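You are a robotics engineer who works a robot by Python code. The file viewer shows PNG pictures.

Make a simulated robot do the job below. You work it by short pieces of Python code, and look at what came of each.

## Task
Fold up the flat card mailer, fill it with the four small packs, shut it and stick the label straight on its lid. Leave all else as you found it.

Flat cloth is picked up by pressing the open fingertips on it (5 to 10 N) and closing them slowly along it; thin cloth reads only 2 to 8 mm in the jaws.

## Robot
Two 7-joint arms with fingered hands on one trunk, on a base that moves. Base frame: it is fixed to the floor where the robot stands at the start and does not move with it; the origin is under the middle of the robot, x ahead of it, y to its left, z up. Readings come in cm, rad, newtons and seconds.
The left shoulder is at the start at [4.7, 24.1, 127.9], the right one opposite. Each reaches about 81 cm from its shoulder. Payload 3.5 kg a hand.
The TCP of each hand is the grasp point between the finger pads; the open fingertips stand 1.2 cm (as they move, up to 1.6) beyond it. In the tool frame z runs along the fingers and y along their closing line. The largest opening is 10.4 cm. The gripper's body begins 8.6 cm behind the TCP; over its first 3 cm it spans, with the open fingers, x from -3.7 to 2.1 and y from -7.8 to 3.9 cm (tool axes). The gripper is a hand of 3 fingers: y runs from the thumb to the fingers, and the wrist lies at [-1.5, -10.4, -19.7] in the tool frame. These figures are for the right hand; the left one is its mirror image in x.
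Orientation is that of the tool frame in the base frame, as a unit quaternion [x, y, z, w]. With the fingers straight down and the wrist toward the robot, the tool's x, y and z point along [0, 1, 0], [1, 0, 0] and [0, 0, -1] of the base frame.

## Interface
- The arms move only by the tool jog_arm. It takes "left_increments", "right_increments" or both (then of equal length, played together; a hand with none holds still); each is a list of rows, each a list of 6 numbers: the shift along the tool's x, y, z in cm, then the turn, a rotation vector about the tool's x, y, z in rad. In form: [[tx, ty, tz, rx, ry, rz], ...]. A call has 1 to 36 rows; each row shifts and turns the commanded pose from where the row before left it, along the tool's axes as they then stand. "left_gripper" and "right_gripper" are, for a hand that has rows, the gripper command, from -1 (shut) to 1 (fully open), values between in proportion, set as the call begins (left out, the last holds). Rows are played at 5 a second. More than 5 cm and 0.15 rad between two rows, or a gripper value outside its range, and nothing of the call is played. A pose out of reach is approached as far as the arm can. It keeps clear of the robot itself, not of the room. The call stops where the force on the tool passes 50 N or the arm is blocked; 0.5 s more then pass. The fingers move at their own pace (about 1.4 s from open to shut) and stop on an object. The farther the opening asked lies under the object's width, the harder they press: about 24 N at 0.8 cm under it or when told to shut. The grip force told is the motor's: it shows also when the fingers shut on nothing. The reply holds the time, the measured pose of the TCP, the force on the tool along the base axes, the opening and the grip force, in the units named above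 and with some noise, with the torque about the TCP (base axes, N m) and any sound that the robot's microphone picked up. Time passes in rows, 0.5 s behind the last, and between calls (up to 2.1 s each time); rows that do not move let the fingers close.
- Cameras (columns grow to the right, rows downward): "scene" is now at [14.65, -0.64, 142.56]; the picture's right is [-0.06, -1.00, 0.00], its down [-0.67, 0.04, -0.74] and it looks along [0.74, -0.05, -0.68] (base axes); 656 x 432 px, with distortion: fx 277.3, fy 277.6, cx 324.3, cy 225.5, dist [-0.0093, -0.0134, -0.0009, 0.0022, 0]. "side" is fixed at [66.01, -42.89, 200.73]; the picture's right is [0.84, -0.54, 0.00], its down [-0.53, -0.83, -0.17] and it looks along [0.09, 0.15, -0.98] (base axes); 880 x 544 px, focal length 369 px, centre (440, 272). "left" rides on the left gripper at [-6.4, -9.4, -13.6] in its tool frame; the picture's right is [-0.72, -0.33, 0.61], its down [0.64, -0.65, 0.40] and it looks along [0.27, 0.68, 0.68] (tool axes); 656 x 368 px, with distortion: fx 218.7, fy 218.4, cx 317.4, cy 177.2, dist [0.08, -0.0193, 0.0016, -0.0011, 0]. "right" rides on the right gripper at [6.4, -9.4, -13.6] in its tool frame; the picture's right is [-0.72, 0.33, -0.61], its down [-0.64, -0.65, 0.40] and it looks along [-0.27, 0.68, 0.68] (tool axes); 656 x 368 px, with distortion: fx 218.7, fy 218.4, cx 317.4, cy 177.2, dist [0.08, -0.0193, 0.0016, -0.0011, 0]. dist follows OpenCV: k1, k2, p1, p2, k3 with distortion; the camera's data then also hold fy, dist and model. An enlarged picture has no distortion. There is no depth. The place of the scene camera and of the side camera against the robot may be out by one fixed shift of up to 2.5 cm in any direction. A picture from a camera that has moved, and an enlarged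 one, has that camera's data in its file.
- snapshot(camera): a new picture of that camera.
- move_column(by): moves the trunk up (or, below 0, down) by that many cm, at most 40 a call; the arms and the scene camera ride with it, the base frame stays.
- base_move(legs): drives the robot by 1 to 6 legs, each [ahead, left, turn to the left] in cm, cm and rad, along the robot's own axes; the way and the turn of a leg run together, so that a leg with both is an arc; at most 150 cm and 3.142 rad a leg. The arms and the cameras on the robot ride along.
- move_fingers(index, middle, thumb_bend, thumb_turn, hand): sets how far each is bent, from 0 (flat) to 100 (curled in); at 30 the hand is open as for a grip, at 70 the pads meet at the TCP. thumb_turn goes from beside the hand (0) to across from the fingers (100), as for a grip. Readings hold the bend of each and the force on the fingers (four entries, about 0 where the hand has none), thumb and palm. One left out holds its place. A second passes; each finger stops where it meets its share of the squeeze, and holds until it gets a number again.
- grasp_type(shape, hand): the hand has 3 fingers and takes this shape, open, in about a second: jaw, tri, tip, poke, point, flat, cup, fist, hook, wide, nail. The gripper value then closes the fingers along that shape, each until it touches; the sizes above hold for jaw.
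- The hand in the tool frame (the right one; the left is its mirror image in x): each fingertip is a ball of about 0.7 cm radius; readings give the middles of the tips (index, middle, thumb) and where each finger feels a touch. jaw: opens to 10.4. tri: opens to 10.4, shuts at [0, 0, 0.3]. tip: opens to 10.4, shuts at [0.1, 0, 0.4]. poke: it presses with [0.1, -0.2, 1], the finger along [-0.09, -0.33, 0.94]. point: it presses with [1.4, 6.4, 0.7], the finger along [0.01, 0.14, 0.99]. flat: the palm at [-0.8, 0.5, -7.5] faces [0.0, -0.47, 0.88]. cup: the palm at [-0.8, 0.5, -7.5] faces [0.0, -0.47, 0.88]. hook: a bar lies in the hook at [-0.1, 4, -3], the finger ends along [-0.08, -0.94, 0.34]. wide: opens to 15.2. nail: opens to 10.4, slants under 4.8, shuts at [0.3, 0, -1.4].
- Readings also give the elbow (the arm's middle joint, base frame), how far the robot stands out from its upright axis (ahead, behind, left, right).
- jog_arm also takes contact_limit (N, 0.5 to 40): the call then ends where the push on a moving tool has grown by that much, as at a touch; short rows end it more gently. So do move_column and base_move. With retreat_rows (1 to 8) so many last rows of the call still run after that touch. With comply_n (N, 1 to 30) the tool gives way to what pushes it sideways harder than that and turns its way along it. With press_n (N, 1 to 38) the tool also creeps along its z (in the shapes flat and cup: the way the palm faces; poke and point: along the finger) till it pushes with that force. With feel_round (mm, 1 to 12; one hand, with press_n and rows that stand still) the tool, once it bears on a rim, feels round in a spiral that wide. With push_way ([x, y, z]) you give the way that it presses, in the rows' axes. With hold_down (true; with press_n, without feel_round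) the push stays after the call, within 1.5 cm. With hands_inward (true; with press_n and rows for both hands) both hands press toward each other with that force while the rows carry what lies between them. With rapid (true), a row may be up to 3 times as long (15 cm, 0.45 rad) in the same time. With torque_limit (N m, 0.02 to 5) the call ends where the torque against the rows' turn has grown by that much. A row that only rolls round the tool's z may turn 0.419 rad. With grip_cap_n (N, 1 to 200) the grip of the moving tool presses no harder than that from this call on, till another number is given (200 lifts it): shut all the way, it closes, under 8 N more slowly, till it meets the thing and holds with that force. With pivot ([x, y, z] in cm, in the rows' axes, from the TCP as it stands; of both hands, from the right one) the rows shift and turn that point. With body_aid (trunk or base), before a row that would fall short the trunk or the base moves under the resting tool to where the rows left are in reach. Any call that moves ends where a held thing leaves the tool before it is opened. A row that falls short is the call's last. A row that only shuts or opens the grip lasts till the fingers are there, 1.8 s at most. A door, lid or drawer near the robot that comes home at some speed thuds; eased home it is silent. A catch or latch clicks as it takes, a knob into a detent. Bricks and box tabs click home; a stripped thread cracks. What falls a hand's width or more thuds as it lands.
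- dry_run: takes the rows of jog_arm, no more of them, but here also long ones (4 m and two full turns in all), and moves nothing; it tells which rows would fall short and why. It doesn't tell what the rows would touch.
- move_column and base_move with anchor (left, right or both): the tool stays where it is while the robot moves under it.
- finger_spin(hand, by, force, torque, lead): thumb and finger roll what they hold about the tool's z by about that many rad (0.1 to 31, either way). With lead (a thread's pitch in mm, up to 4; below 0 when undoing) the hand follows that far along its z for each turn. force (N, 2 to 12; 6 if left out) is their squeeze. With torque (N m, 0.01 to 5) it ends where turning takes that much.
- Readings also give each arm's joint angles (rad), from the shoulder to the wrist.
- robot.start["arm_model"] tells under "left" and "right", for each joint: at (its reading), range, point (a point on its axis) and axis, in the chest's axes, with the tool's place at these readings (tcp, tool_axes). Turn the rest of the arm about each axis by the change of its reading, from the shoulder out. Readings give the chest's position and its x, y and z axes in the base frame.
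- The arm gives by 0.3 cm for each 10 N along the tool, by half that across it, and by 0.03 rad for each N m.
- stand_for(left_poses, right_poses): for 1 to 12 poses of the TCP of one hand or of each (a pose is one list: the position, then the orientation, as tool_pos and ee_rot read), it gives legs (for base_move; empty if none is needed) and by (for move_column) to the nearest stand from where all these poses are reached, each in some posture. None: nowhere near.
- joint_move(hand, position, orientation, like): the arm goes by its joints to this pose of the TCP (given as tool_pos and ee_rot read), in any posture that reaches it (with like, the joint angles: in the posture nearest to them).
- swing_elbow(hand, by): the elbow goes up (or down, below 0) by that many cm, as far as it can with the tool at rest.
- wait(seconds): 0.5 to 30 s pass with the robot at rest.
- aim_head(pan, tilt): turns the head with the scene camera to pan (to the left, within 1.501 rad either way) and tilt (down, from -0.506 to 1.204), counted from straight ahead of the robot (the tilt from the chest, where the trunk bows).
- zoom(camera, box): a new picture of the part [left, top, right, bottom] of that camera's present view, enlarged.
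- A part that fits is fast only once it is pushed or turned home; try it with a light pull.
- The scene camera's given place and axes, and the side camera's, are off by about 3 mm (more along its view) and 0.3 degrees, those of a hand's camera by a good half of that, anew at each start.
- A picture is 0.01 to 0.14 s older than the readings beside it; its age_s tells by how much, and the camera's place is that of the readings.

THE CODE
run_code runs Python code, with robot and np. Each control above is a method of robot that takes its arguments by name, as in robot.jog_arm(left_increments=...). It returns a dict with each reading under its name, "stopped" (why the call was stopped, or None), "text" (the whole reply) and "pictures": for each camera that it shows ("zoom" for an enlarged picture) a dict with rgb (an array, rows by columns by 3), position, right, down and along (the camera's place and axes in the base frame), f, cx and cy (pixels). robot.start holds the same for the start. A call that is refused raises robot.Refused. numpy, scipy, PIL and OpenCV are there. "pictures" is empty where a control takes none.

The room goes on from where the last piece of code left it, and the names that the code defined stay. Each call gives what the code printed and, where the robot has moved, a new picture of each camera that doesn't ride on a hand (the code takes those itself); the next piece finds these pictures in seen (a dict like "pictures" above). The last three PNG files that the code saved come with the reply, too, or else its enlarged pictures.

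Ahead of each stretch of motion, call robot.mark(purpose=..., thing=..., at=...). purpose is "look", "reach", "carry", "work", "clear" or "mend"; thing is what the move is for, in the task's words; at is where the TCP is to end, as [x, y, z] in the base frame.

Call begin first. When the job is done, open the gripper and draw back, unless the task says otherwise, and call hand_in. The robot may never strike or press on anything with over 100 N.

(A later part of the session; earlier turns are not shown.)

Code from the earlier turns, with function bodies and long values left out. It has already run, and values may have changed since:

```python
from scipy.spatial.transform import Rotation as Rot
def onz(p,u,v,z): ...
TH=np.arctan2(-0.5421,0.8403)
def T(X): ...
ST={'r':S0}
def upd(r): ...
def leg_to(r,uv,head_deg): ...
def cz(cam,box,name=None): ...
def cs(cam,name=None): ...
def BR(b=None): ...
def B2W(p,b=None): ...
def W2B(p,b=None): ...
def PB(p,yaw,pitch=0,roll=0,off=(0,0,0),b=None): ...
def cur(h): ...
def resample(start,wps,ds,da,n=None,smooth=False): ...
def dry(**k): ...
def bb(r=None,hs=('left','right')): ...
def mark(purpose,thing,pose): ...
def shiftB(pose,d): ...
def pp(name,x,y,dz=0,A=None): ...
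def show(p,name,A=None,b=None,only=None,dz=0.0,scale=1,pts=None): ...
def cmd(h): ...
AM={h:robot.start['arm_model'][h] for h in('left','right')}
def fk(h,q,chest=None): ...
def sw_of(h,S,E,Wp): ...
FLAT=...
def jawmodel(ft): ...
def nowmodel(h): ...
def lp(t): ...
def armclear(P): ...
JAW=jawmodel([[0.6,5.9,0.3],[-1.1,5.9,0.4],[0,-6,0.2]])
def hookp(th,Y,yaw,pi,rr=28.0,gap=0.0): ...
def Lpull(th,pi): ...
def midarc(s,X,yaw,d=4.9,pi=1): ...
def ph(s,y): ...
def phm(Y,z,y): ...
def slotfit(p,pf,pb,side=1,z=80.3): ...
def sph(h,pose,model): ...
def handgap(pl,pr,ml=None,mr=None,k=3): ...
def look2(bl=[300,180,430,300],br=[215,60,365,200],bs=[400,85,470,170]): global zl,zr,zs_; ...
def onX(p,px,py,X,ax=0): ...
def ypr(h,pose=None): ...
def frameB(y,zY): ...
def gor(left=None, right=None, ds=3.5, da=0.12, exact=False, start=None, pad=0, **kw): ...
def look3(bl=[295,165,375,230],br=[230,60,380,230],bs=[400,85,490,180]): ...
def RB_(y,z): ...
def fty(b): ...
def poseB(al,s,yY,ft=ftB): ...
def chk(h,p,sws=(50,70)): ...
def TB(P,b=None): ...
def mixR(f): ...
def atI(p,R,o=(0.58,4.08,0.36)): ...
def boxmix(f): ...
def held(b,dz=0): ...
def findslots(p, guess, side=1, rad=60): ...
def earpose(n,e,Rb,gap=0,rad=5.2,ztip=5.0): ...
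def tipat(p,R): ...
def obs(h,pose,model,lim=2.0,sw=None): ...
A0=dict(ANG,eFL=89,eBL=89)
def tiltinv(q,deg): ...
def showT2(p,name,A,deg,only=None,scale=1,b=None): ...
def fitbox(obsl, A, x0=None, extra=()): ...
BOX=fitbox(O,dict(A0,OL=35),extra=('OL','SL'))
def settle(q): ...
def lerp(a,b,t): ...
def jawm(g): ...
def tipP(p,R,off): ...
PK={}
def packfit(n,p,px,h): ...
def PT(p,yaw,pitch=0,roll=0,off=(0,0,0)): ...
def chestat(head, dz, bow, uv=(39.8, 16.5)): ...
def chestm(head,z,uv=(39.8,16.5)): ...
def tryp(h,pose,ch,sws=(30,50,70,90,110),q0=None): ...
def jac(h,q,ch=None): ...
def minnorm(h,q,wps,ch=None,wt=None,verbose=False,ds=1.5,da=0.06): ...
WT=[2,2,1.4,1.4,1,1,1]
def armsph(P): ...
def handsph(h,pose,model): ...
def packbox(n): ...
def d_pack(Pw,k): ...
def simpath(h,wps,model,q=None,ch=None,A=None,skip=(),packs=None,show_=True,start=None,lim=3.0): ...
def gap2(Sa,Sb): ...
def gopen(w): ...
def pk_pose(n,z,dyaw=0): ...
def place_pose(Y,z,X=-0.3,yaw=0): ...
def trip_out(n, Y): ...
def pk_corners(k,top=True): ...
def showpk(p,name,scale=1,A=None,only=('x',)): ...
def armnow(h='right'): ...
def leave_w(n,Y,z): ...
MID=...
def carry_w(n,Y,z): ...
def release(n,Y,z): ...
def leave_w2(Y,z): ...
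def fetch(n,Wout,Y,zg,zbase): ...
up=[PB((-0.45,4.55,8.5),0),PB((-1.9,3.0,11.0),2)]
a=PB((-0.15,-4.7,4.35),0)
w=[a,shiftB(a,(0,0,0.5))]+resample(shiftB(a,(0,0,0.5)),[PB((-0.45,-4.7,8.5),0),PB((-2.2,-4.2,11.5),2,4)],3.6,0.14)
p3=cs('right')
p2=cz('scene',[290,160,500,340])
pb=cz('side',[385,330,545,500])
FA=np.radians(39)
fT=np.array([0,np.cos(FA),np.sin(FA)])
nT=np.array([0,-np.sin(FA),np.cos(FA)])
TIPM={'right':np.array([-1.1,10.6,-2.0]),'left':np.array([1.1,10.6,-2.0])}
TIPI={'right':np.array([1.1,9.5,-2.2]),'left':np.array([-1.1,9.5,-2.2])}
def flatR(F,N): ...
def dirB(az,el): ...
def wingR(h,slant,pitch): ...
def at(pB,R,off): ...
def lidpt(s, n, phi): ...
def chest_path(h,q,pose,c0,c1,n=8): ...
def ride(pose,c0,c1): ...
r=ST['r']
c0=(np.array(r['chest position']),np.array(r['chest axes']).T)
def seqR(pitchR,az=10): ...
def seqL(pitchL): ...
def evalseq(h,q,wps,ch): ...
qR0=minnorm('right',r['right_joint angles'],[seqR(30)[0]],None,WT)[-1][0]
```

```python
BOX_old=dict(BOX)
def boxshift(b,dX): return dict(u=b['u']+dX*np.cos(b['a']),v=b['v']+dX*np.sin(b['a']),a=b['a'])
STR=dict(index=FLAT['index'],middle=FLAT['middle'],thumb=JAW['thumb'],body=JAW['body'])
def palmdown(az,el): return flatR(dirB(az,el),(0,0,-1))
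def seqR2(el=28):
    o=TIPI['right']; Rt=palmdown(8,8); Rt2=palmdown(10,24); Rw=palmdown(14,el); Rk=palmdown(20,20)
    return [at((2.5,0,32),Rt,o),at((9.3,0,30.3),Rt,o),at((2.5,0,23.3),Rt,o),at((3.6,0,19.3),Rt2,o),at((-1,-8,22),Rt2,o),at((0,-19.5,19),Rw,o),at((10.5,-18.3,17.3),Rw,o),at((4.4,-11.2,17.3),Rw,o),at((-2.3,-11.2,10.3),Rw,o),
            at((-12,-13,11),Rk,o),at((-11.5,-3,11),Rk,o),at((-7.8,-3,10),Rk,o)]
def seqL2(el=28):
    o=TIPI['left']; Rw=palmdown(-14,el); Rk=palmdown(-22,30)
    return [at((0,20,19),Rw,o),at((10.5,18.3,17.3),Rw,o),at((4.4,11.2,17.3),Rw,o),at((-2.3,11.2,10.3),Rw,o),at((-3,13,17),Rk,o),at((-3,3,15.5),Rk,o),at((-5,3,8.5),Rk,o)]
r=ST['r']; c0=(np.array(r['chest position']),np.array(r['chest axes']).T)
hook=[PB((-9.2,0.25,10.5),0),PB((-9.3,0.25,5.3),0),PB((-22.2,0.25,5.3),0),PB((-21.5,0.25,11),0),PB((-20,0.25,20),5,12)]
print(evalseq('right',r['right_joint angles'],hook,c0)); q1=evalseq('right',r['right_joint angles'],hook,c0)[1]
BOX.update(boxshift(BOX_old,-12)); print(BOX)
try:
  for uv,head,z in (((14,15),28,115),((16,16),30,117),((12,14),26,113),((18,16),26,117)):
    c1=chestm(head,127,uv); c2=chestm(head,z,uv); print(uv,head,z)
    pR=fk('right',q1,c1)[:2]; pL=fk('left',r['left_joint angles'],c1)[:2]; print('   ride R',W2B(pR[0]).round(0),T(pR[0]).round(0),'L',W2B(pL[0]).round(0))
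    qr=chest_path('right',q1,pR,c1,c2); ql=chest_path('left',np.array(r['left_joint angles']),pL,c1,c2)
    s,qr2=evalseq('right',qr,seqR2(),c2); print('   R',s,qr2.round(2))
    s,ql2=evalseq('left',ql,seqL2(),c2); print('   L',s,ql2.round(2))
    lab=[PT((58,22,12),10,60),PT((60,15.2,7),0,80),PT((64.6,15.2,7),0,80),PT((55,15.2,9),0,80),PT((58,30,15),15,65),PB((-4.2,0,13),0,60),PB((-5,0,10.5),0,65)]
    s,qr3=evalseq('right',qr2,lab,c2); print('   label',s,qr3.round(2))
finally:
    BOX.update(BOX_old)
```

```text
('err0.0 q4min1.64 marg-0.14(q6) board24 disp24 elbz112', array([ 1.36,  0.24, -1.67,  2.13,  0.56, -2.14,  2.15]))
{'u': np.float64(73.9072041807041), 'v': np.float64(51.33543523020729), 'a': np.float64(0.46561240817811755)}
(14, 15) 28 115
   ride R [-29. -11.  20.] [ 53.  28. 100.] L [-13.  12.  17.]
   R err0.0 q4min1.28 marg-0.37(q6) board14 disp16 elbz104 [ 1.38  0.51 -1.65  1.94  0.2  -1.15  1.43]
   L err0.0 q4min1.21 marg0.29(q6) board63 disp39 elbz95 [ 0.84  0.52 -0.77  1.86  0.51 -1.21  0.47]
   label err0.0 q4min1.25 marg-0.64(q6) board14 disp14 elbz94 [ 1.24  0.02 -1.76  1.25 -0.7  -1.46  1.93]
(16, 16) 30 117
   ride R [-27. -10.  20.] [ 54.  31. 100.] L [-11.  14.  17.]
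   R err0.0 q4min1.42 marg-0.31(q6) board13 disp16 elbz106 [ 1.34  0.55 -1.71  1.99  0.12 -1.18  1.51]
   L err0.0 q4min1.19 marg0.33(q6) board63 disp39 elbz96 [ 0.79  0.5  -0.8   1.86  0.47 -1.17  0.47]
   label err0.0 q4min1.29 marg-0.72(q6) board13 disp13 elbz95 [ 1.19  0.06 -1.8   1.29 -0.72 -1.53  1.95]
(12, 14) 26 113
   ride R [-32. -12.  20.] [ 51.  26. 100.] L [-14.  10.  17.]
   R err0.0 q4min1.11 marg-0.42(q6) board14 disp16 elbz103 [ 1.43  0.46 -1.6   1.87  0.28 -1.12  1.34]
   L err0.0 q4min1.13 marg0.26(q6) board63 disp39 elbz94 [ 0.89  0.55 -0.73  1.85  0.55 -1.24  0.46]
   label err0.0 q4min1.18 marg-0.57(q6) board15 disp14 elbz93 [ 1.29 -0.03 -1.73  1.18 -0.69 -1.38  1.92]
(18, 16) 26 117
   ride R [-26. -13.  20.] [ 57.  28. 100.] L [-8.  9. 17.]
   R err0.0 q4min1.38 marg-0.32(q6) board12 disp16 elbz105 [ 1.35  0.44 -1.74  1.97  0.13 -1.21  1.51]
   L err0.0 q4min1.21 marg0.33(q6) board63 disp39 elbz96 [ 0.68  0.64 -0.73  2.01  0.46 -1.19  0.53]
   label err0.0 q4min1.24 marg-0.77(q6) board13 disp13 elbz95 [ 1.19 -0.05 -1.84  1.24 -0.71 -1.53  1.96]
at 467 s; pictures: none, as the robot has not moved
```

```python
def minnorm(h,q,wps,ch=None,wt=None,verbose=False,ds=1.5,da=0.06):
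    q=np.array(q,float); p,R,P=fk(h,q,ch); w0=1/np.array(wt if wt is not None else [1]*7,float); out=[]; lo,hi=np.array(AM[h]['range']).T; lo=lo+0.06; hi=hi-0.06; lo[3]=0.3
    for x in resample((p,R),wps,ds,da):
        for _ in range(3):
            p,R,P,J=jac(h,q,ch); e=np.r_[x[0]-p,(x[1]*R.inv()).as_rotvec()*30]; w=w0.copy()
            for _ in range(3):
                Wt=np.diag(w); dq=Wt@J.T@np.linalg.solve(J@Wt@J.T+1.0*np.eye(6),e); bad=((q+dq<lo)&(dq<0))|((q+dq>hi)&(dq>0))
                if not (bad&(w>0)).any(): break
                w[bad]=0
            q=np.clip(q+np.clip(dq,-0.25,0.25),np.minimum(lo,q),np.maximum(hi,q))
        p,R,P=fk(h,q,ch); out.append((q.copy(),P,np.linalg.norm(np.r_[x[0]-p,(x[1]*R.inv()).as_rotvec()*20])))
    return out
def listseq(h,q,wps,ch):
    for i,w in enumerate(wps):
        o=minnorm(h,q,[w],ch,WT,ds=2.5,da=0.1); q=o[-1][0]; P=o[-1][1]
        print('     ',i,'err%.1f'%max(x[2] for x in o),q.round(2),'sw',round(sw_of(h,P[1],P[3],P[5])),'elb',T(P[3]).round(0),'wr',T(P[5]).round(0),'bd',min(armclear(x[1])[0] for x in o) if h=='right' else '')
    return q
hook=[PB((-9.2,0.25,10.5),3),PB((-9.3,0.25,5.3),3),PB((-22.2,0.25,5.3),6),PB((-21.5,0.25,11),12),PB((-19,0.25,19),25,5)]
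q1=listseq('right',r['right_joint angles'],hook,c0)
BOX.update(boxshift(BOX_old,-12))
try:
  for uv,head,z in (((12,14),27,114),):
    c1=chestm(head,127,uv); c2=chestm(head,z,uv); print(uv,head,z)
    pR=fk('right',q1,c1)[:2]; pL=fk('left',r['left_joint angles'],c1)[:2]; print('   ride R',W2B(pR[0]).round(0),T(pR[0]).round(0),'L',W2B(pL[0]).round(0))
    qr=chest_path('right',q1,pR,c1,c2); ql=chest_path('left',np.array(r['left_joint angles']),pL,c1,c2)
    print(qr.round(2)); qr2=listseq('right',qr,seqR2(),c2); print(); ql2=listseq('left',ql,seqL2(),c2); print()
    lab=[PT((58,22,12),10,60),PT((60,15.2,7),0,80),PT((64.6,15.2,7),0,80),PT((55,15.2,9),0,80),PT((58,30,15),15,65),PB((-4.2,0,13),0,60),PB((-5,0,10.5),0,65)]
    qr3=listseq('right',qr2,lab,c2)
finally:
    BOX.update(BOX_old)
```

```text
0 err0.0 [ 1.32  0.44 -1.7   1.74  0.6  -1.57  1.93] sw 87 elb [ 86.  26. 117.] wr [ 68.  46. 110.] bd 23.5
      1 err0.0 [ 1.24  0.4  -1.76  1.63  0.53 -1.47  1.96] sw 88 elb [ 84.  26. 115.] wr [ 68.  46. 105.] bd 23.7
      2 err0.0 [ 1.15  0.26 -1.83  1.88  0.46 -1.76  2.18] sw 80 elb [ 81.  28. 112.] wr [ 57.  40. 105.] bd 23.7
      3 err0.0 [ 1.25  0.33 -1.76  2.03  0.53 -1.8   2.07] sw 81 elb [ 83.  28. 115.] wr [ 58.  40. 111.] bd 24.0
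      4 err0.0 [ 1.41  0.45 -1.68  2.22  0.56 -1.76  1.84] sw 85 elb [ 86.  26. 120.] wr [ 61.  38. 118.] bd 24.5
(12, 14) 27 114
   ride R [-31. -12.  19.] [52. 27. 99.] L [-15.  11.  17.]
[ 1.83  0.42 -1.46  2.39  1.05 -1.95  1.94]
      0 err0.0 [ 1.85  0.19 -1.59  1.48  0.51 -1.19  1.4 ] sw 93 elb [ 59.   8. 116.] wr [ 56.  35. 117.] bd 19.9
      1 err0.0 [ 1.81  0.07 -1.61  1.09  0.54 -0.94  1.28] sw 93 elb [ 57.  11. 115.] wr [ 62.  39. 115.] bd 23.6
      2 err0.0 [ 1.71  0.18 -1.69  1.47  0.33 -1.14  1.54] sw 94 elb [ 59.   8. 112.] wr [ 56.  35. 108.] bd 21.8
      3 err0.0 [ 1.75  0.15 -1.64  1.31  0.73 -1.07  1.25] sw 93 elb [ 58.   9. 113.] wr [ 60.  37. 111.] bd 22.0
      4 err0.0 [ 1.8   0.47 -1.62  1.73  0.74 -1.18  1.29] sw 93 elb [ 61.  -0. 115.] wr [ 59.  27. 114.] bd 18.8
      5 err0.0 [ 1.79  0.79 -1.66  1.74  0.92 -0.92  0.97] sw 93 elb [ 60. -10. 114.] wr [ 67.  17. 112.] bd 16.4
      6 err0.0 [ 1.75  0.47 -1.66  1.11  1.16 -0.73  0.61] sw 94 elb [ 61.  -1. 113.] wr [ 76.  23. 111.] bd 15.2
      7 err0.0 [ 1.77  0.47 -1.68  1.45  0.91 -0.9   1.01] sw 95 elb [ 61.  -1. 114.] wr [ 67.  26. 111.] bd 16.3
      8 err0.0 [ 1.65  0.57 -1.76  1.74  0.61 -0.96  1.31] sw 96 elb [ 61.  -4. 110.] wr [ 61.  23. 104.] bd 16.7
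      9 err0.0 [ 1.57  0.83 -1.82  2.17  0.22 -1.01  1.49] sw 96 elb [ 59. -12. 109.] wr [ 54.  15. 101.] bd 16.7
      10 err0.0 [ 1.54  0.49 -1.78  2.02  0.26 -1.19  1.54] sw 91 elb [ 60.  -2. 107.] wr [ 50.  24. 101.] bd 16.2
      11 err0.0 [ 1.54  0.46 -1.77  1.86  0.28 -1.07  1.5 ] sw 92 elb [ 60.  -1. 107.] wr [ 53.  25. 100.] bd 16.3

      0 err0.0 [ 1.01  0.71 -0.46  1.68  0.82 -1.29  0.21] sw 46 elb [17. 65. 99.] wr [ 42.  67. 112.] bd 
      1 err0.0 [ 1.28  0.44 -0.57  1.05  0.78 -1.09 -0.03] sw 40 elb [ 27.  61. 103.] wr [ 52.  70. 111.] bd 
      2 err0.0 [ 1.13  0.47 -0.61  1.5   0.64 -1.25  0.3 ] sw 43 elb [24. 61. 99.] wr [ 50.  61. 111.] bd 
      3 err0.0 [ 0.86  0.6  -0.63  1.79  0.55 -1.19  0.44] sw 48 elb [18. 62. 95.] wr [ 44.  58. 104.] bd 
      4 err0.0 [ 0.99  0.68 -0.53  1.77  0.85 -1.31  0.22] sw 48 elb [18. 64. 99.] wr [ 43.  62. 111.] bd 
      5 err0.0 [ 1.04  0.47 -0.69  1.77  0.64 -1.36  0.4 ] sw 46 elb [23. 60. 97.] wr [ 47.  53. 110.] bd 
      6 err0.0 [ 0.89  0.52 -0.75  1.8   0.54 -1.21  0.44] sw 48 elb [20. 60. 94.] wr [ 46.  53. 103.] bd 

      0 err0.0 [ 0.77  0.52 -1.56  2.28 -1.17 -1.93  1.35] sw 52 elb [50. -8. 91.] wr [36. 17. 93.] bd 15.7
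      1 err0.0 [ 0.55  0.59 -1.5   1.9  -1.58 -1.94  1.63] sw 52 elb [ 46. -12.  89.] wr [39. 14. 80.] bd 19.1
      2 err0.0 [ 0.6   0.63 -1.44  1.84 -1.48 -1.87  1.72] sw 61 elb [ 47. -12.  90.] wr [43. 14. 80.] bd 20.7
      3 err0.0 [ 0.44  0.55 -1.48  2.01 -1.75 -1.94  1.48] sw 37 elb [ 43. -12.  87.] wr [34. 14. 82.] bd 21.2
      4 err0.0 [ 0.63  0.3  -1.31  2.12 -1.27 -1.61  1.23] sw 37 elb [46. -3. 87.] wr [37. 23. 94.] bd 22.4
      5 err0.0 [ 0.98 -0.05 -1.14  1.26 -0.97 -1.08  1.53] sw 43 elb [49. 10. 93.] wr [51. 38. 94.] bd 22.7
      6 err0.0 [ 0.94 -0.06 -1.2   1.16 -1.15 -1.1   1.72] sw 45 elb [48. 10. 92.] wr [50. 38. 89.] bd 28.0
at 467 s; pictures: none, as the robot has not moved
```

```python
W1=[PB((-8.9,-0.7,10.6),3),PB((-9.3,-0.7,5.2),3)]
simpath('right',W1,nowmodel('right'),skip=('teal','table','base'))
mark('carry','card mailer',PB((-22.3,-0.7,5.2),5))
rows=resample(cmd('right'),W1,3.5,0.14)+[PB((-10.3,-0.7,5.2),3)]+resample(PB((-10.3,-0.7,5.2),3),[PB((-21.3,-0.7,5.2),5)],2.2,0.14)+[PB((-22.3,-0.7,5.2),5)]
r=gor(right=rows,exact=True); armnow()
pz=cz('side',[360,80,490,230]); ps=cz('scene',[250,170,470,380])
show(pz,'a.png',A0,b=boxshift(BOX_old,-12),scale=1.4); show(ps,'b.png',A0,b=boxshift(BOX_old,-12),scale=1.4)
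```

```text
right 9 pts; end q [ 1.24  0.42 -1.77  1.66  0.52 -1.48  1.97] sw 89 elb [ 85.  25. 115.] board 23.4
     F:0.9@8(index0) green:2.9@8(index0) orange:2.7@8(middle1)
t 469.9 stopped: None
  >> right joints allow a turn about the tool's z of: [1.047, -1.92]
  L B [-17.12  28.77  16.78] F [-0.33  0.27  0.9 ] w 4.02 g 0.2 ff [0.0, 0.1, 0.0, 0.0, 0.0, 0.1] elbT [ 31.16  60.64 116.49]
  R B [-22.34  -0.7    5.37] F [ 0.47 -0.65 -0.4 ] w 5.87 g 0.1 ff [0.6, 0.1, 0.0, 0.0, 0.1, 0.0] elbT [ 81.24  26.69 111.03]
   arm right q [1.115, 0.286, -1.796, 1.901, 0.436, -1.791, 2.171] sw 78 elb [ 81.  27. 111.] board/disp (23.3, 23.4)
at 470 s; pictures: scene, side, a.png, b.png
```

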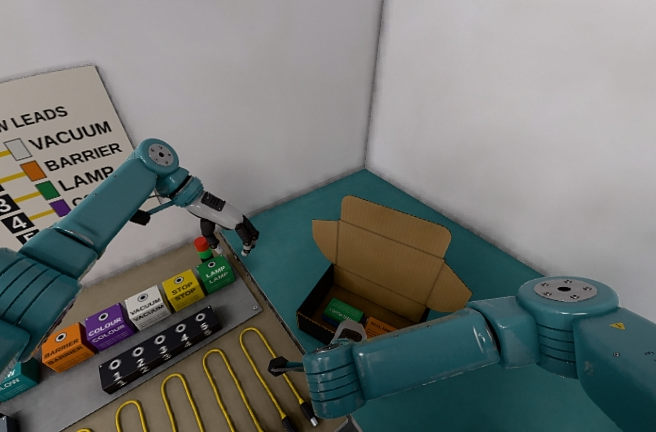

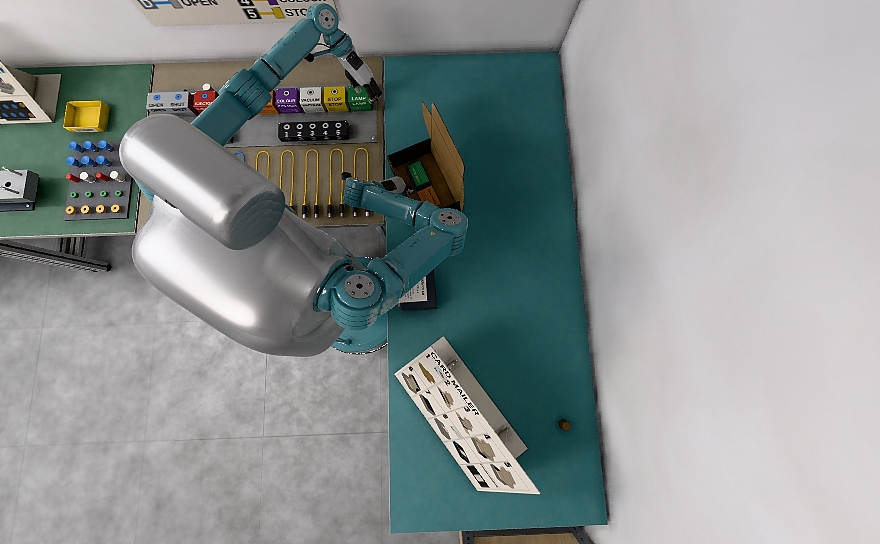

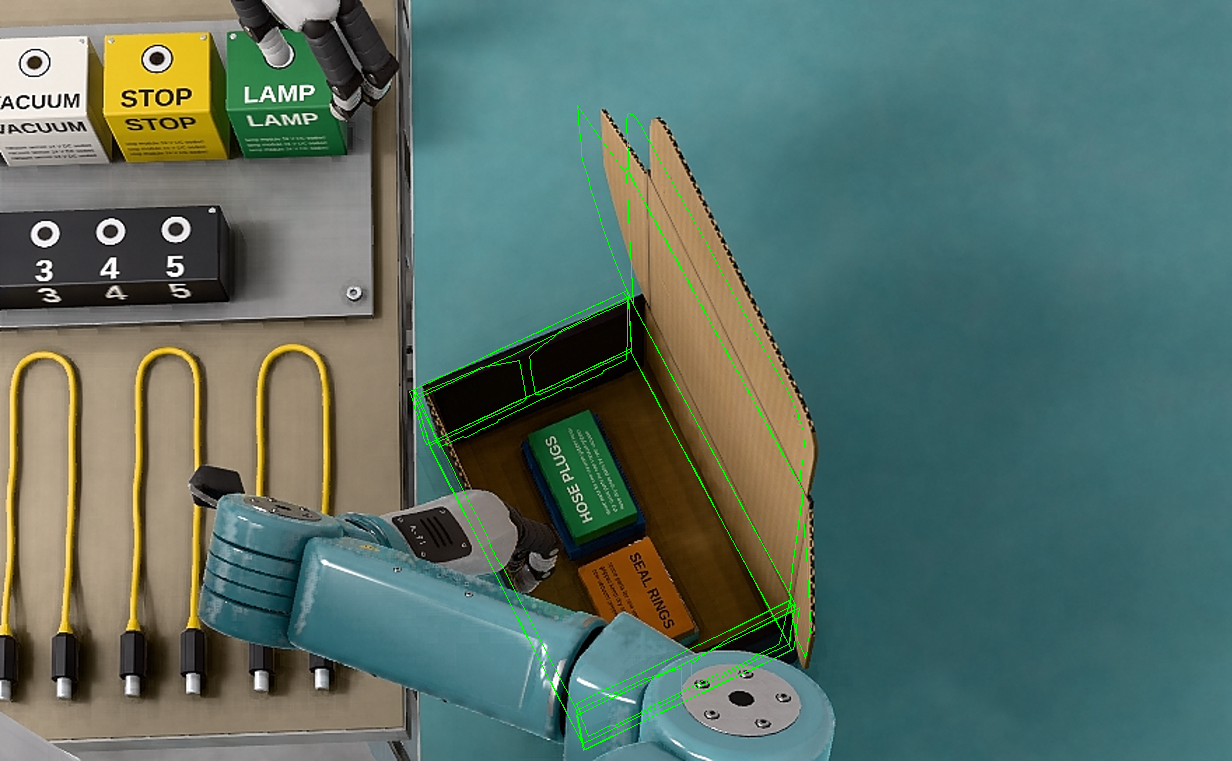

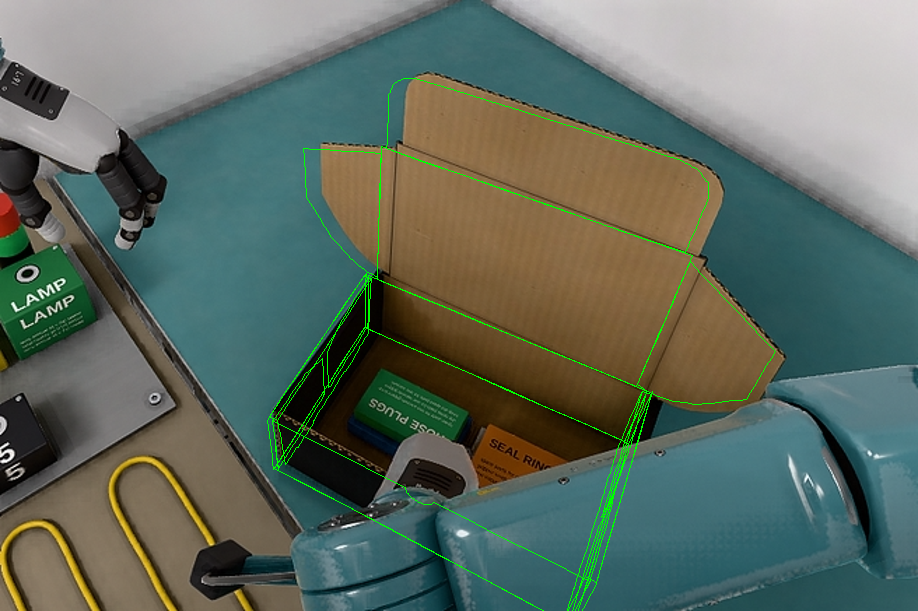

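```python
BOX.update(BOX_old)
W1=[PB((-21.4,-0.7,6.0),5),PB((-21.0,-0.7,11),10),PB((-19,0,20),22,6)]
mark('clear','card mailer',W1[-1])
r=gor(right=W1,ds=3.8,da=0.14); armnow()
BOX.update(boxshift(BOX_old,-11.3)); BOX['a']=np.radians(25)
leg=leg_to(r,(12.5,14),27); print(leg)
c0=(np.array(r['chest position']),np.array(r['chest axes']).T); c1=chestm(27,127,(12.5,14))
mark('reach','mailer lid',ride(cur('right'),c0,c1))
r=upd(robot.base_move(legs=[leg])); bb(r); print(T([*r['robot x, y, heading'][:2],0]),np.degrees(r['robot x, y, heading'][2]-TH)); armnow()
if r['stopped'] is None:
    r=upd(robot.move_column(by=-12.5,anchor='both')); bb(r); armnow(); armnow('left'); print(r['chest position'])
```

```text
t 471.4 stopped: None
  >> right joints allow a turn about the tool's z of: [1.047, -1.571]
  L B [-17.13  28.79  16.77] F [-0.56  0.54 -1.3 ] w 4.02 g 0.1 ff [0.0, 0.0, 0.0, 0.1, 0.1, 0.0] elbT [ 31.16  60.64 116.49]
  R B [-19.24   0.04  20.02] F [-0.52  1.05 -0.4 ] w 5.81 g 0.1 ff [0.0, 0.0, 0.1, 0.0, 0.0, 0.1] elbT [ 85.7   26.58 120.27]
   arm right q [1.433, 0.426, -1.681, 2.229, 0.588, -1.824, 1.902] sw 86 elb [ 86.  27. 120.] board/disp (25.2, 33.4)
[-22.36068532820956, 16.438416412325576, -0.5417028488544382]
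t 473.6 stopped: None
  L B [-14.85   9.94  16.76] F [ 0.21 -0.07  0.1 ] w 4.02 g 0.2 ff [0.0, 0.0, 0.1, 0.0, 0.0, 0.0] elbT [ 27.97  55.37 116.67]
  R B [-30.98 -14.04  20.  ] F [ 0.37 -0.45 -0.3 ] w 5.81 g 0.0 ff [0.1, 0.1, 0.0, 0.1, 0.0, 0.0] elbT [ 57.    -2.01 120.2 ]
[12.54 13.74  0.  ] 26.81108715494258
   arm right q [1.433, 0.426, -1.681, 2.229, 0.588, -1.824, 1.902] sw 86 elb [ 57.  -2. 120.] board/disp (25.0, 34.9)
t 476.2 stopped: None
  L B [-14.83   9.93  16.75] F [-0.35 -1.16 -0.7 ] w 4.02 g 0.1 ff [0.1, 0.0, 0.0, 0.1, 0.1, 0.0] elbT [ 28.93  60.48 106.46]
  R B [-30.99 -14.04  20.04] F [ 0.62 -0.12  0.5 ] w 5.81 g 0.1 ff [0.1, 0.0, 0.0, 0.1, 0.0, 0.1] elbT [ 60.57   1.04 116.07]
   arm right q [1.805, 0.387, -1.442, 2.37, 1.031, -2.011, 1.972] sw 88 elb [ 60.   1. 116.] board/disp (20.0, 30.4)
   arm left q [1.374, 0.412, -0.66, 1.131, 1.489, -1.765, -1.052] sw 45 elb [ 29.  60. 106.] board/disp (70.8, 51.9)
[24.25, 4.05, 114.78]
at 476 s; pictures: scene, side
```

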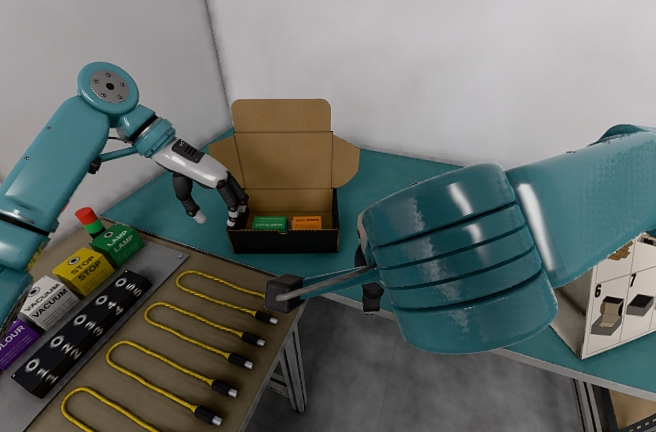

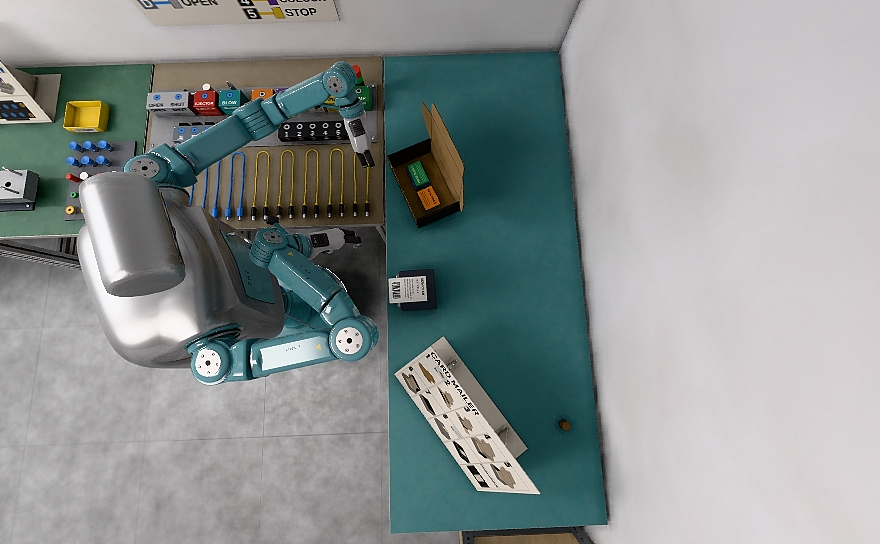

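```python
pz=cz('side',[372,92,480,232]); ps=cz('scene',[195,90,375,265]); pl=cz('side',[378,258,448,318])
show(pz,'a.png',A0,only=['x'],scale=1.5); show(ps,'b.png',A0,only=['x'],scale=1.5); show(pl,'c.png',A0,only=['x'],scale=1.2)
print(np.asarray(pz['rgb']).shape,np.asarray(ps['rgb']).shape)
```

```text
(544, 880, 3) (437, 656, 3)
at 476 s; pictures: a.png, b.png, c.png
```

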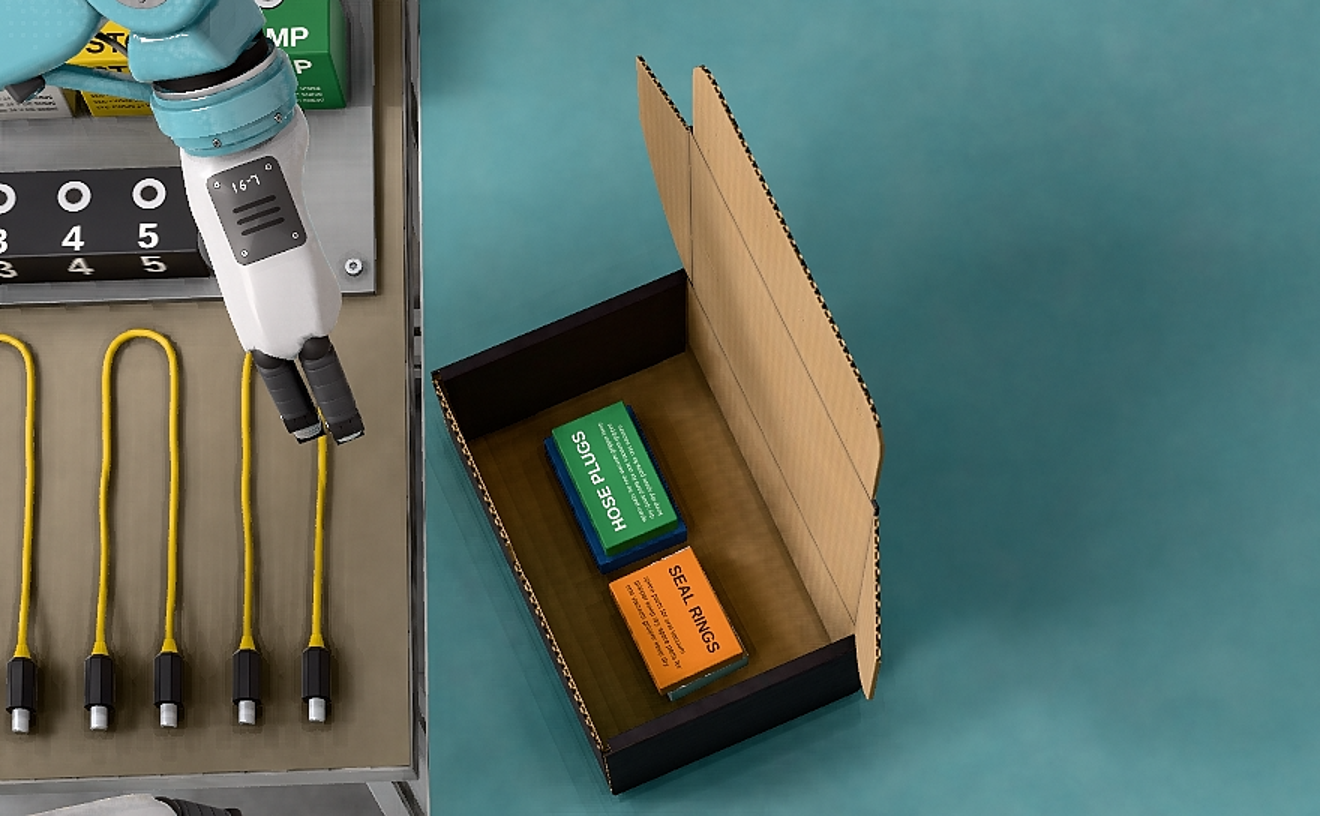

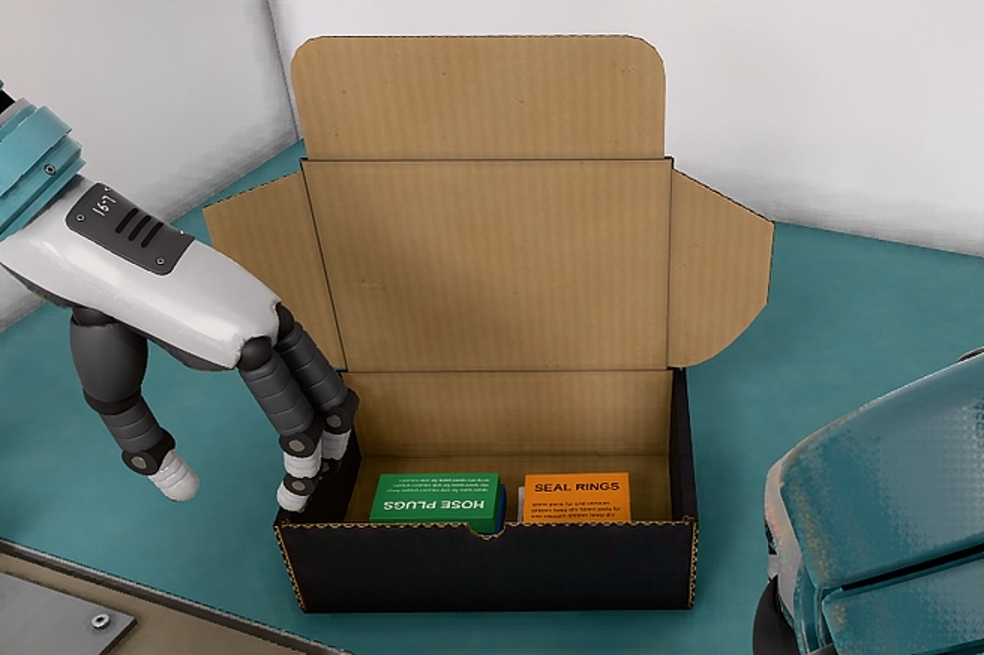

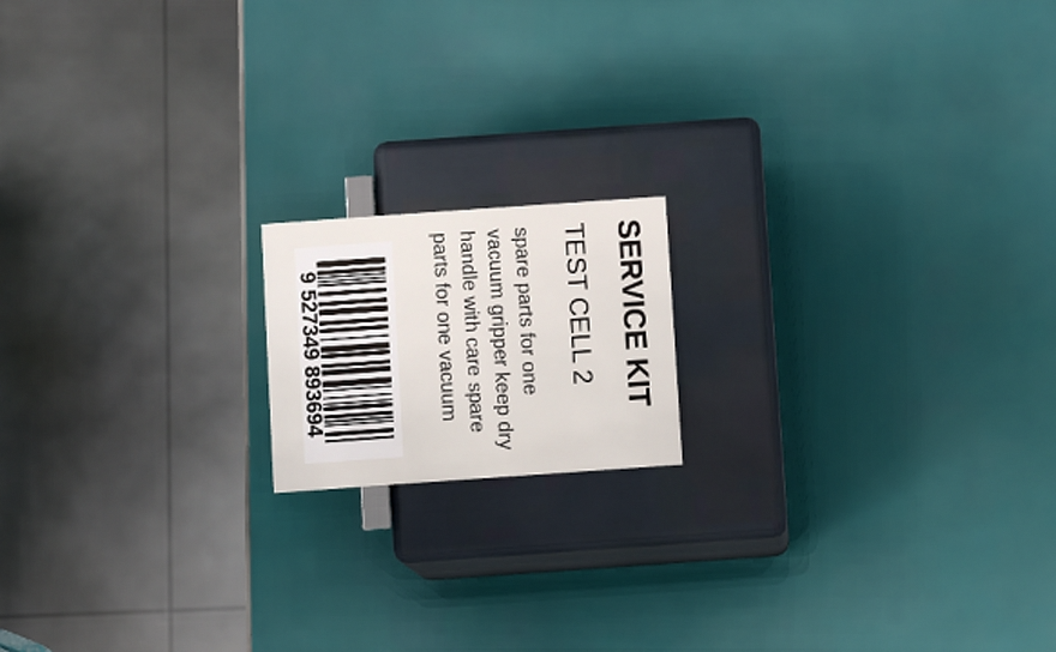

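```python
k=1.5
ob=[(pz,'F',-15.15,11.75,437/k,380/k),(pz,'F',-15.15,-11.75,605/k,752/k),(pz,'lid',30.1,10.95,690/k,130/k),(pz,'lid',30.1,-10.95,873/k,503/k),
    (pz,'wL',27.15,17.6,640/k,58/k),(pz,'wR',27.15,-17.6,877/k,662/k),
    (ps,'lid',30.1,10.95,303/k,160/k),(ps,'lid',30.1,-10.95,671/k,159/k),(ps,'lid',15.15,10.95,347/k,371/k),(ps,'lid',15.15,-10.95,667/k,369/k),(ps,'F',-15.15,11.75,284/k,524/k),(ps,'F',-15.15,-11.75,691/k,522/k),
    (ps,'wL',27.15,17.6,203/k,209/k),(ps,'wR',27.15,-17.6,774/k,223/k),(ps,'tuck',37.05,8.4,322/k,36/k),(ps,'tuck',37.05,-8.4,630/k,35/k),(pz,'tuck',37.05,8.4,708/k,72/k)]
b=fitbox(ob,A0,extra=('lid','wL','wR','tuck')); BOX.update(b)
print('edge',T(onz(pz,426/k,100/k,80)),T(onz(pz,430/k,800/k,80)),T(onz(pl,243/1.2,50/1.2,80)),'bench',T(onz(pz,412/k,400/k,80)))
print('corners',[T(B2W((x,y,0))).round(1) for x,y in((-7.8,12.25),(-7.8,-12.25),(7.8,12.25),(7.8,-12.25))])
show(pz,'a.png',A0,scale=1.5); show(ps,'b.png',A0,scale=1.5)
```

```text
res 0.53 u,v,a,roll [74.39 51.01] [24.11 -0.13] {'lid': np.float64(-0.8), 'wL': np.float64(-0.5), 'wR': np.float64(22.8), 'tuck': np.float64(-0.8)}
edge [60.35 80.9  80.  ] [61.64 36.59 80.  ] [62.   25.19 80.  ] bench [59.99 61.26 80.  ]
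corners [array([62.3, 59. , 80. ]), array([72.3, 36.6, 80. ]), array([76.5, 65.4, 80. ]), array([86.5, 43. , 80. ])]
at 476 s; pictures: a.png, b.png
```

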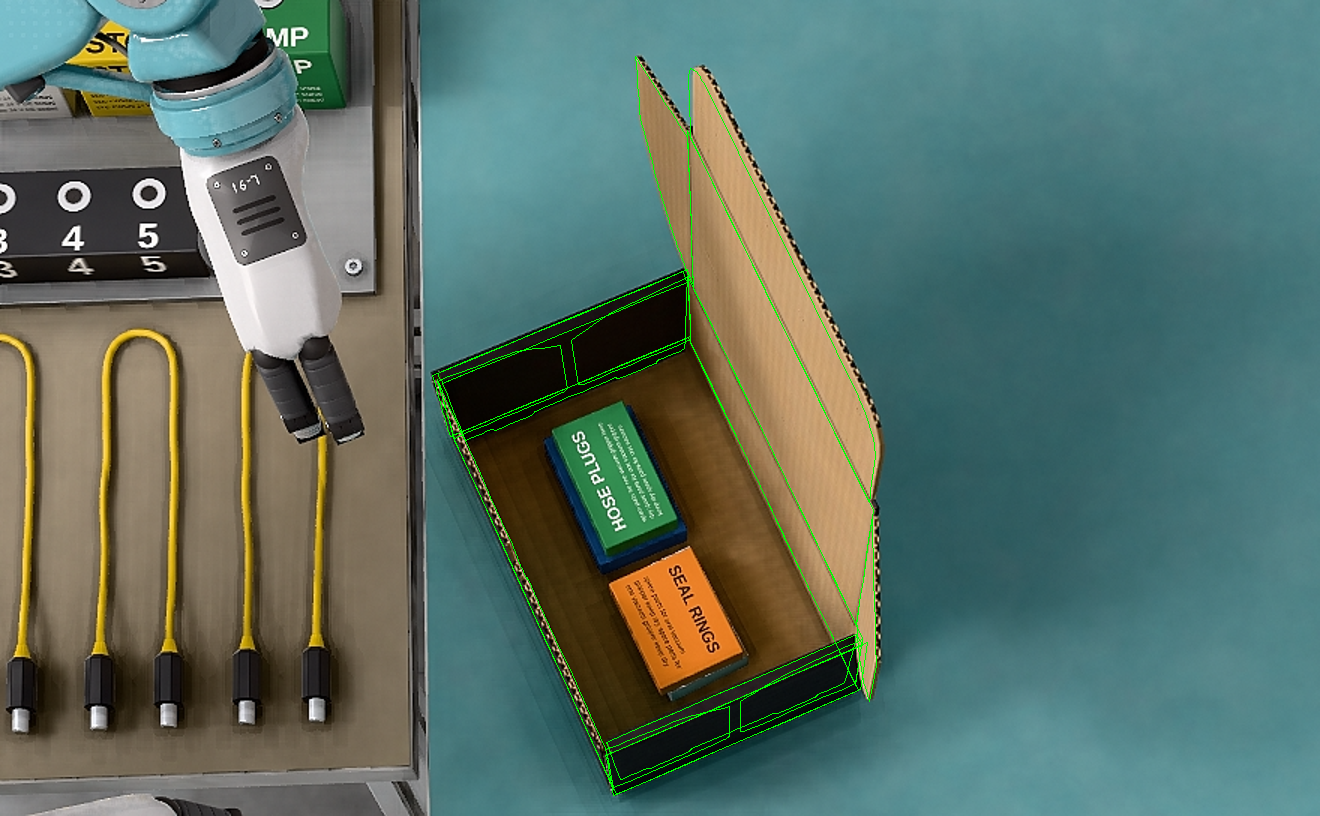

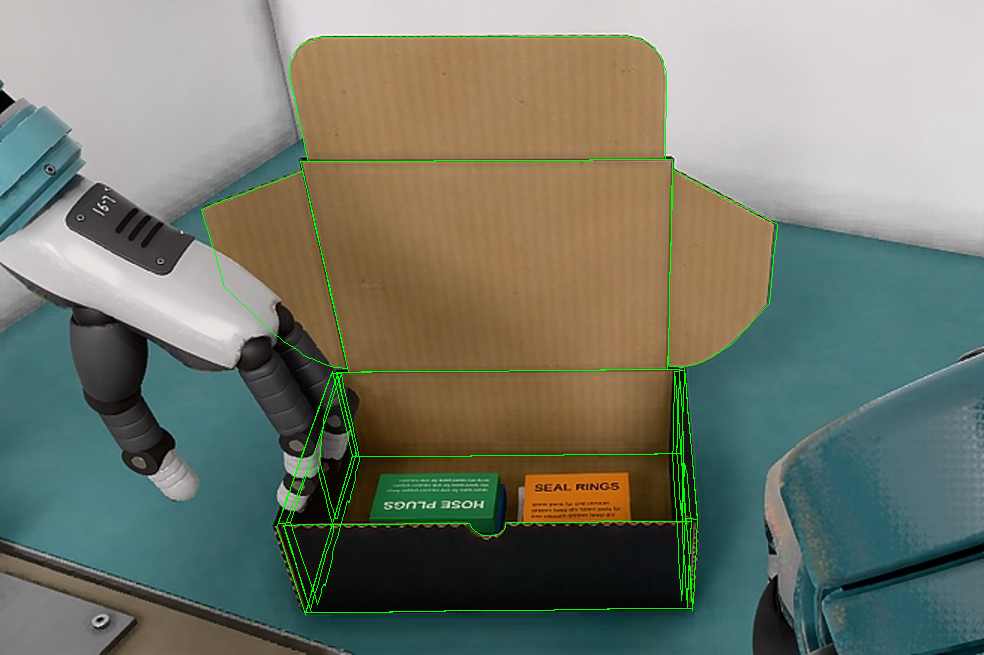

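```python
A0.update(lid=-0.7,wL=0,wR=22.5,tuck=-0.5)
for n in PK: pass
PK['blue'].update(c=T(B2W((-0.2,4.7,0)))[:2],yaw=np.degrees(BOX['a'])); PK['green'].update(c=T(B2W((-0.3,4.7,0)))[:2],yaw=np.degrees(BOX['a']))
PK['white'].update(c=T(B2W((-0.2,-4.8,0)))[:2],yaw=np.degrees(BOX['a'])); PK['orange'].update(c=T(B2W((-0.2,-4.7,0)))[:2],yaw=np.degrees(BOX['a']))
mark('reach','mailer tuck',at((2.5,0,32),palmdown(8,8),TIPI['right']))
r=upd(robot.move_fingers(hand='right',index=0,middle=0,thumb_bend=35)); print(r['right_fingertips'],r['right_bend'])
r=upd(robot.move_fingers(hand='left',index=0,middle=0,thumb_bend=35)); print(r['left_fingertips'],r['left_bend'])
print(r['right_fingertips'])
p1=cz('side',[290,205,390,275]); show(p1,'a.png',A0,only=['x'])
p2=cz('scene',[160,140,300,260]); show(p2,'b.png',A0,only=['x'],scale=1.3)
```

```text
[[0.91, 6.95, -0.24], [-1.05, 7.01, 0.02], [-0.16, -5.3, 0.3]] [24.0, 23.0, 37.0, 98.0]
[[-0.78, 6.14, 0.01], [1.09, 6.19, 0.37], [0.41, -5.31, 0.3]] [29.0, 28.0, 33.0, 100.0]
[[1.21, 9.62, -2.35], [-1.09, 9.72, -1.22], [-0.25, -5.55, 0.3]]
at 479 s; pictures: scene, side, a.png, b.png
```

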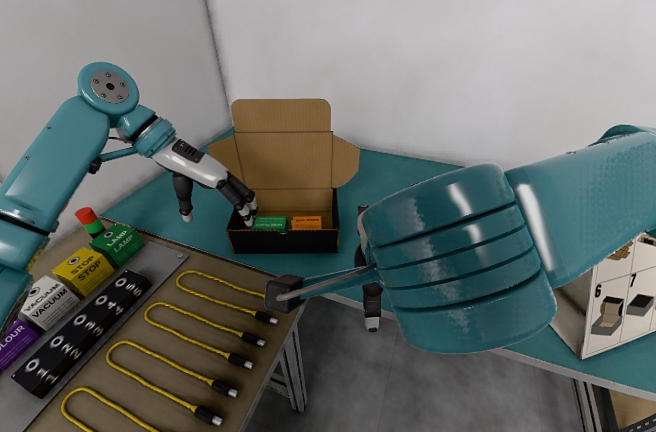

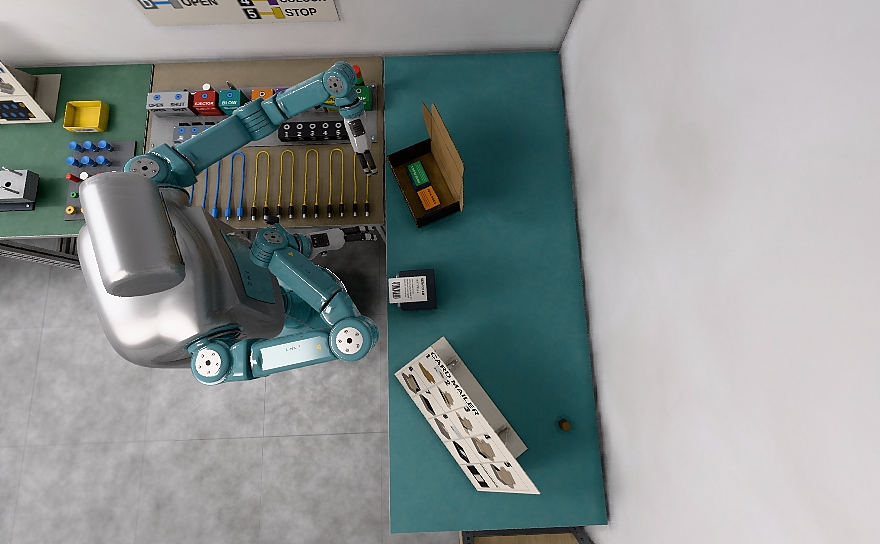

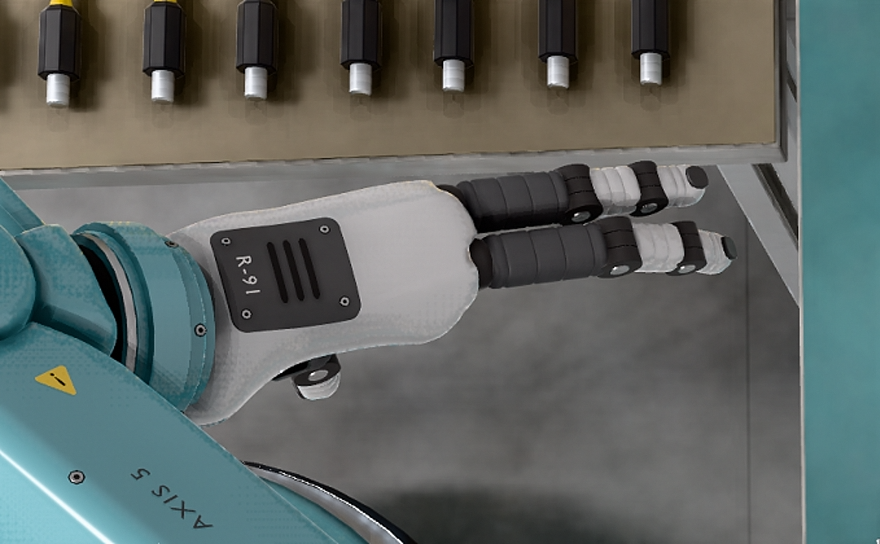

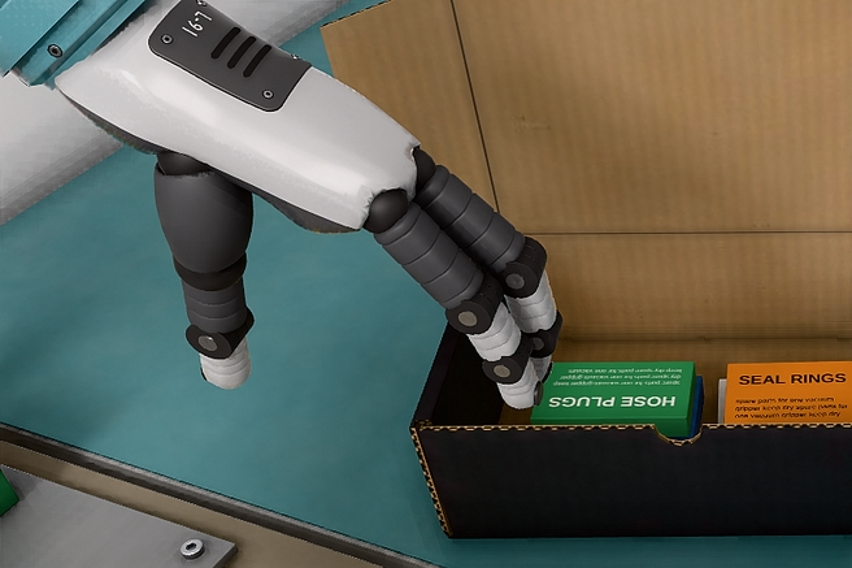

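```python
STR=dict(index=FLAT['index'],middle=FLAT['middle'],thumb=jawmodel([[0.6,5.9,0.3],[-1.1,5.9,0.4],[-0.2,-5.5,0.3]])['thumb'],body=JAW['body'])
oR=TIPI['right']; oL=TIPI['left']
EC=oR-1.8*fT+0.78*nT
print(pp('tuck',37.05,0,0,A0))
Rt=palmdown(5,8)
def tuckedge(phi,th,dz=0,R=None,Y=0.8):
    p=pp('tuck',37.05,Y,0,dict(A0,lid=phi,tuck=th)); return at(p+[0,0,dz],R or Rt,EC)
t0=tuckedge(-0.7,-0.5,0.9)
WR=[at((-8,-4,30),palmdown(14,12),oR),at((4,0.4,32.2),Rt,oR),t0]
Rwl=palmdown(-14,28)
WL=[at((-8,12,19),palmdown(-50,36),oL),at((1.5,19.8,19),Rwl,oL)]
q1,SR=simpath('right',WR,STR); q2,SL=simpath('left',WL,STR); print(gap2(SR,SL))
dry(left=WL,right=WR,ds=4.2,da=0.14);
```

```text
[ 7.98  0.   29.54]
right 25 pts; end q [ 1.79 -0.07 -1.59  0.92  0.51 -1.    1.3 ] sw 92 elb [ 55.  14. 115.] board 19.9
     tuck:0.9@23(index0) jlim:0.3@0(q6)
left 23 pts; end q [ 1.07  0.69 -0.51  1.52  0.87 -1.21  0.11] sw 47 elb [ 19.  64. 101.] board 71.6
     jlim:2.7@0(q6)
(np.float64(13.2), 24, 25)
10 rows: every row is in reach
left fingertips at the last pose, as now bent (base frame): [[92.2, 23.3, 96.2], [93.0, 25.1, 95.8], [82.3, 28.8, 93.7]]
right fingertips at the last pose, as now bent (base frame): [[100.1, 2.2, 111.1], [100.6, -0.2, 110.1], [88.4, 1.4, 101.0]]
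at 479 s; pictures: scene, side
```

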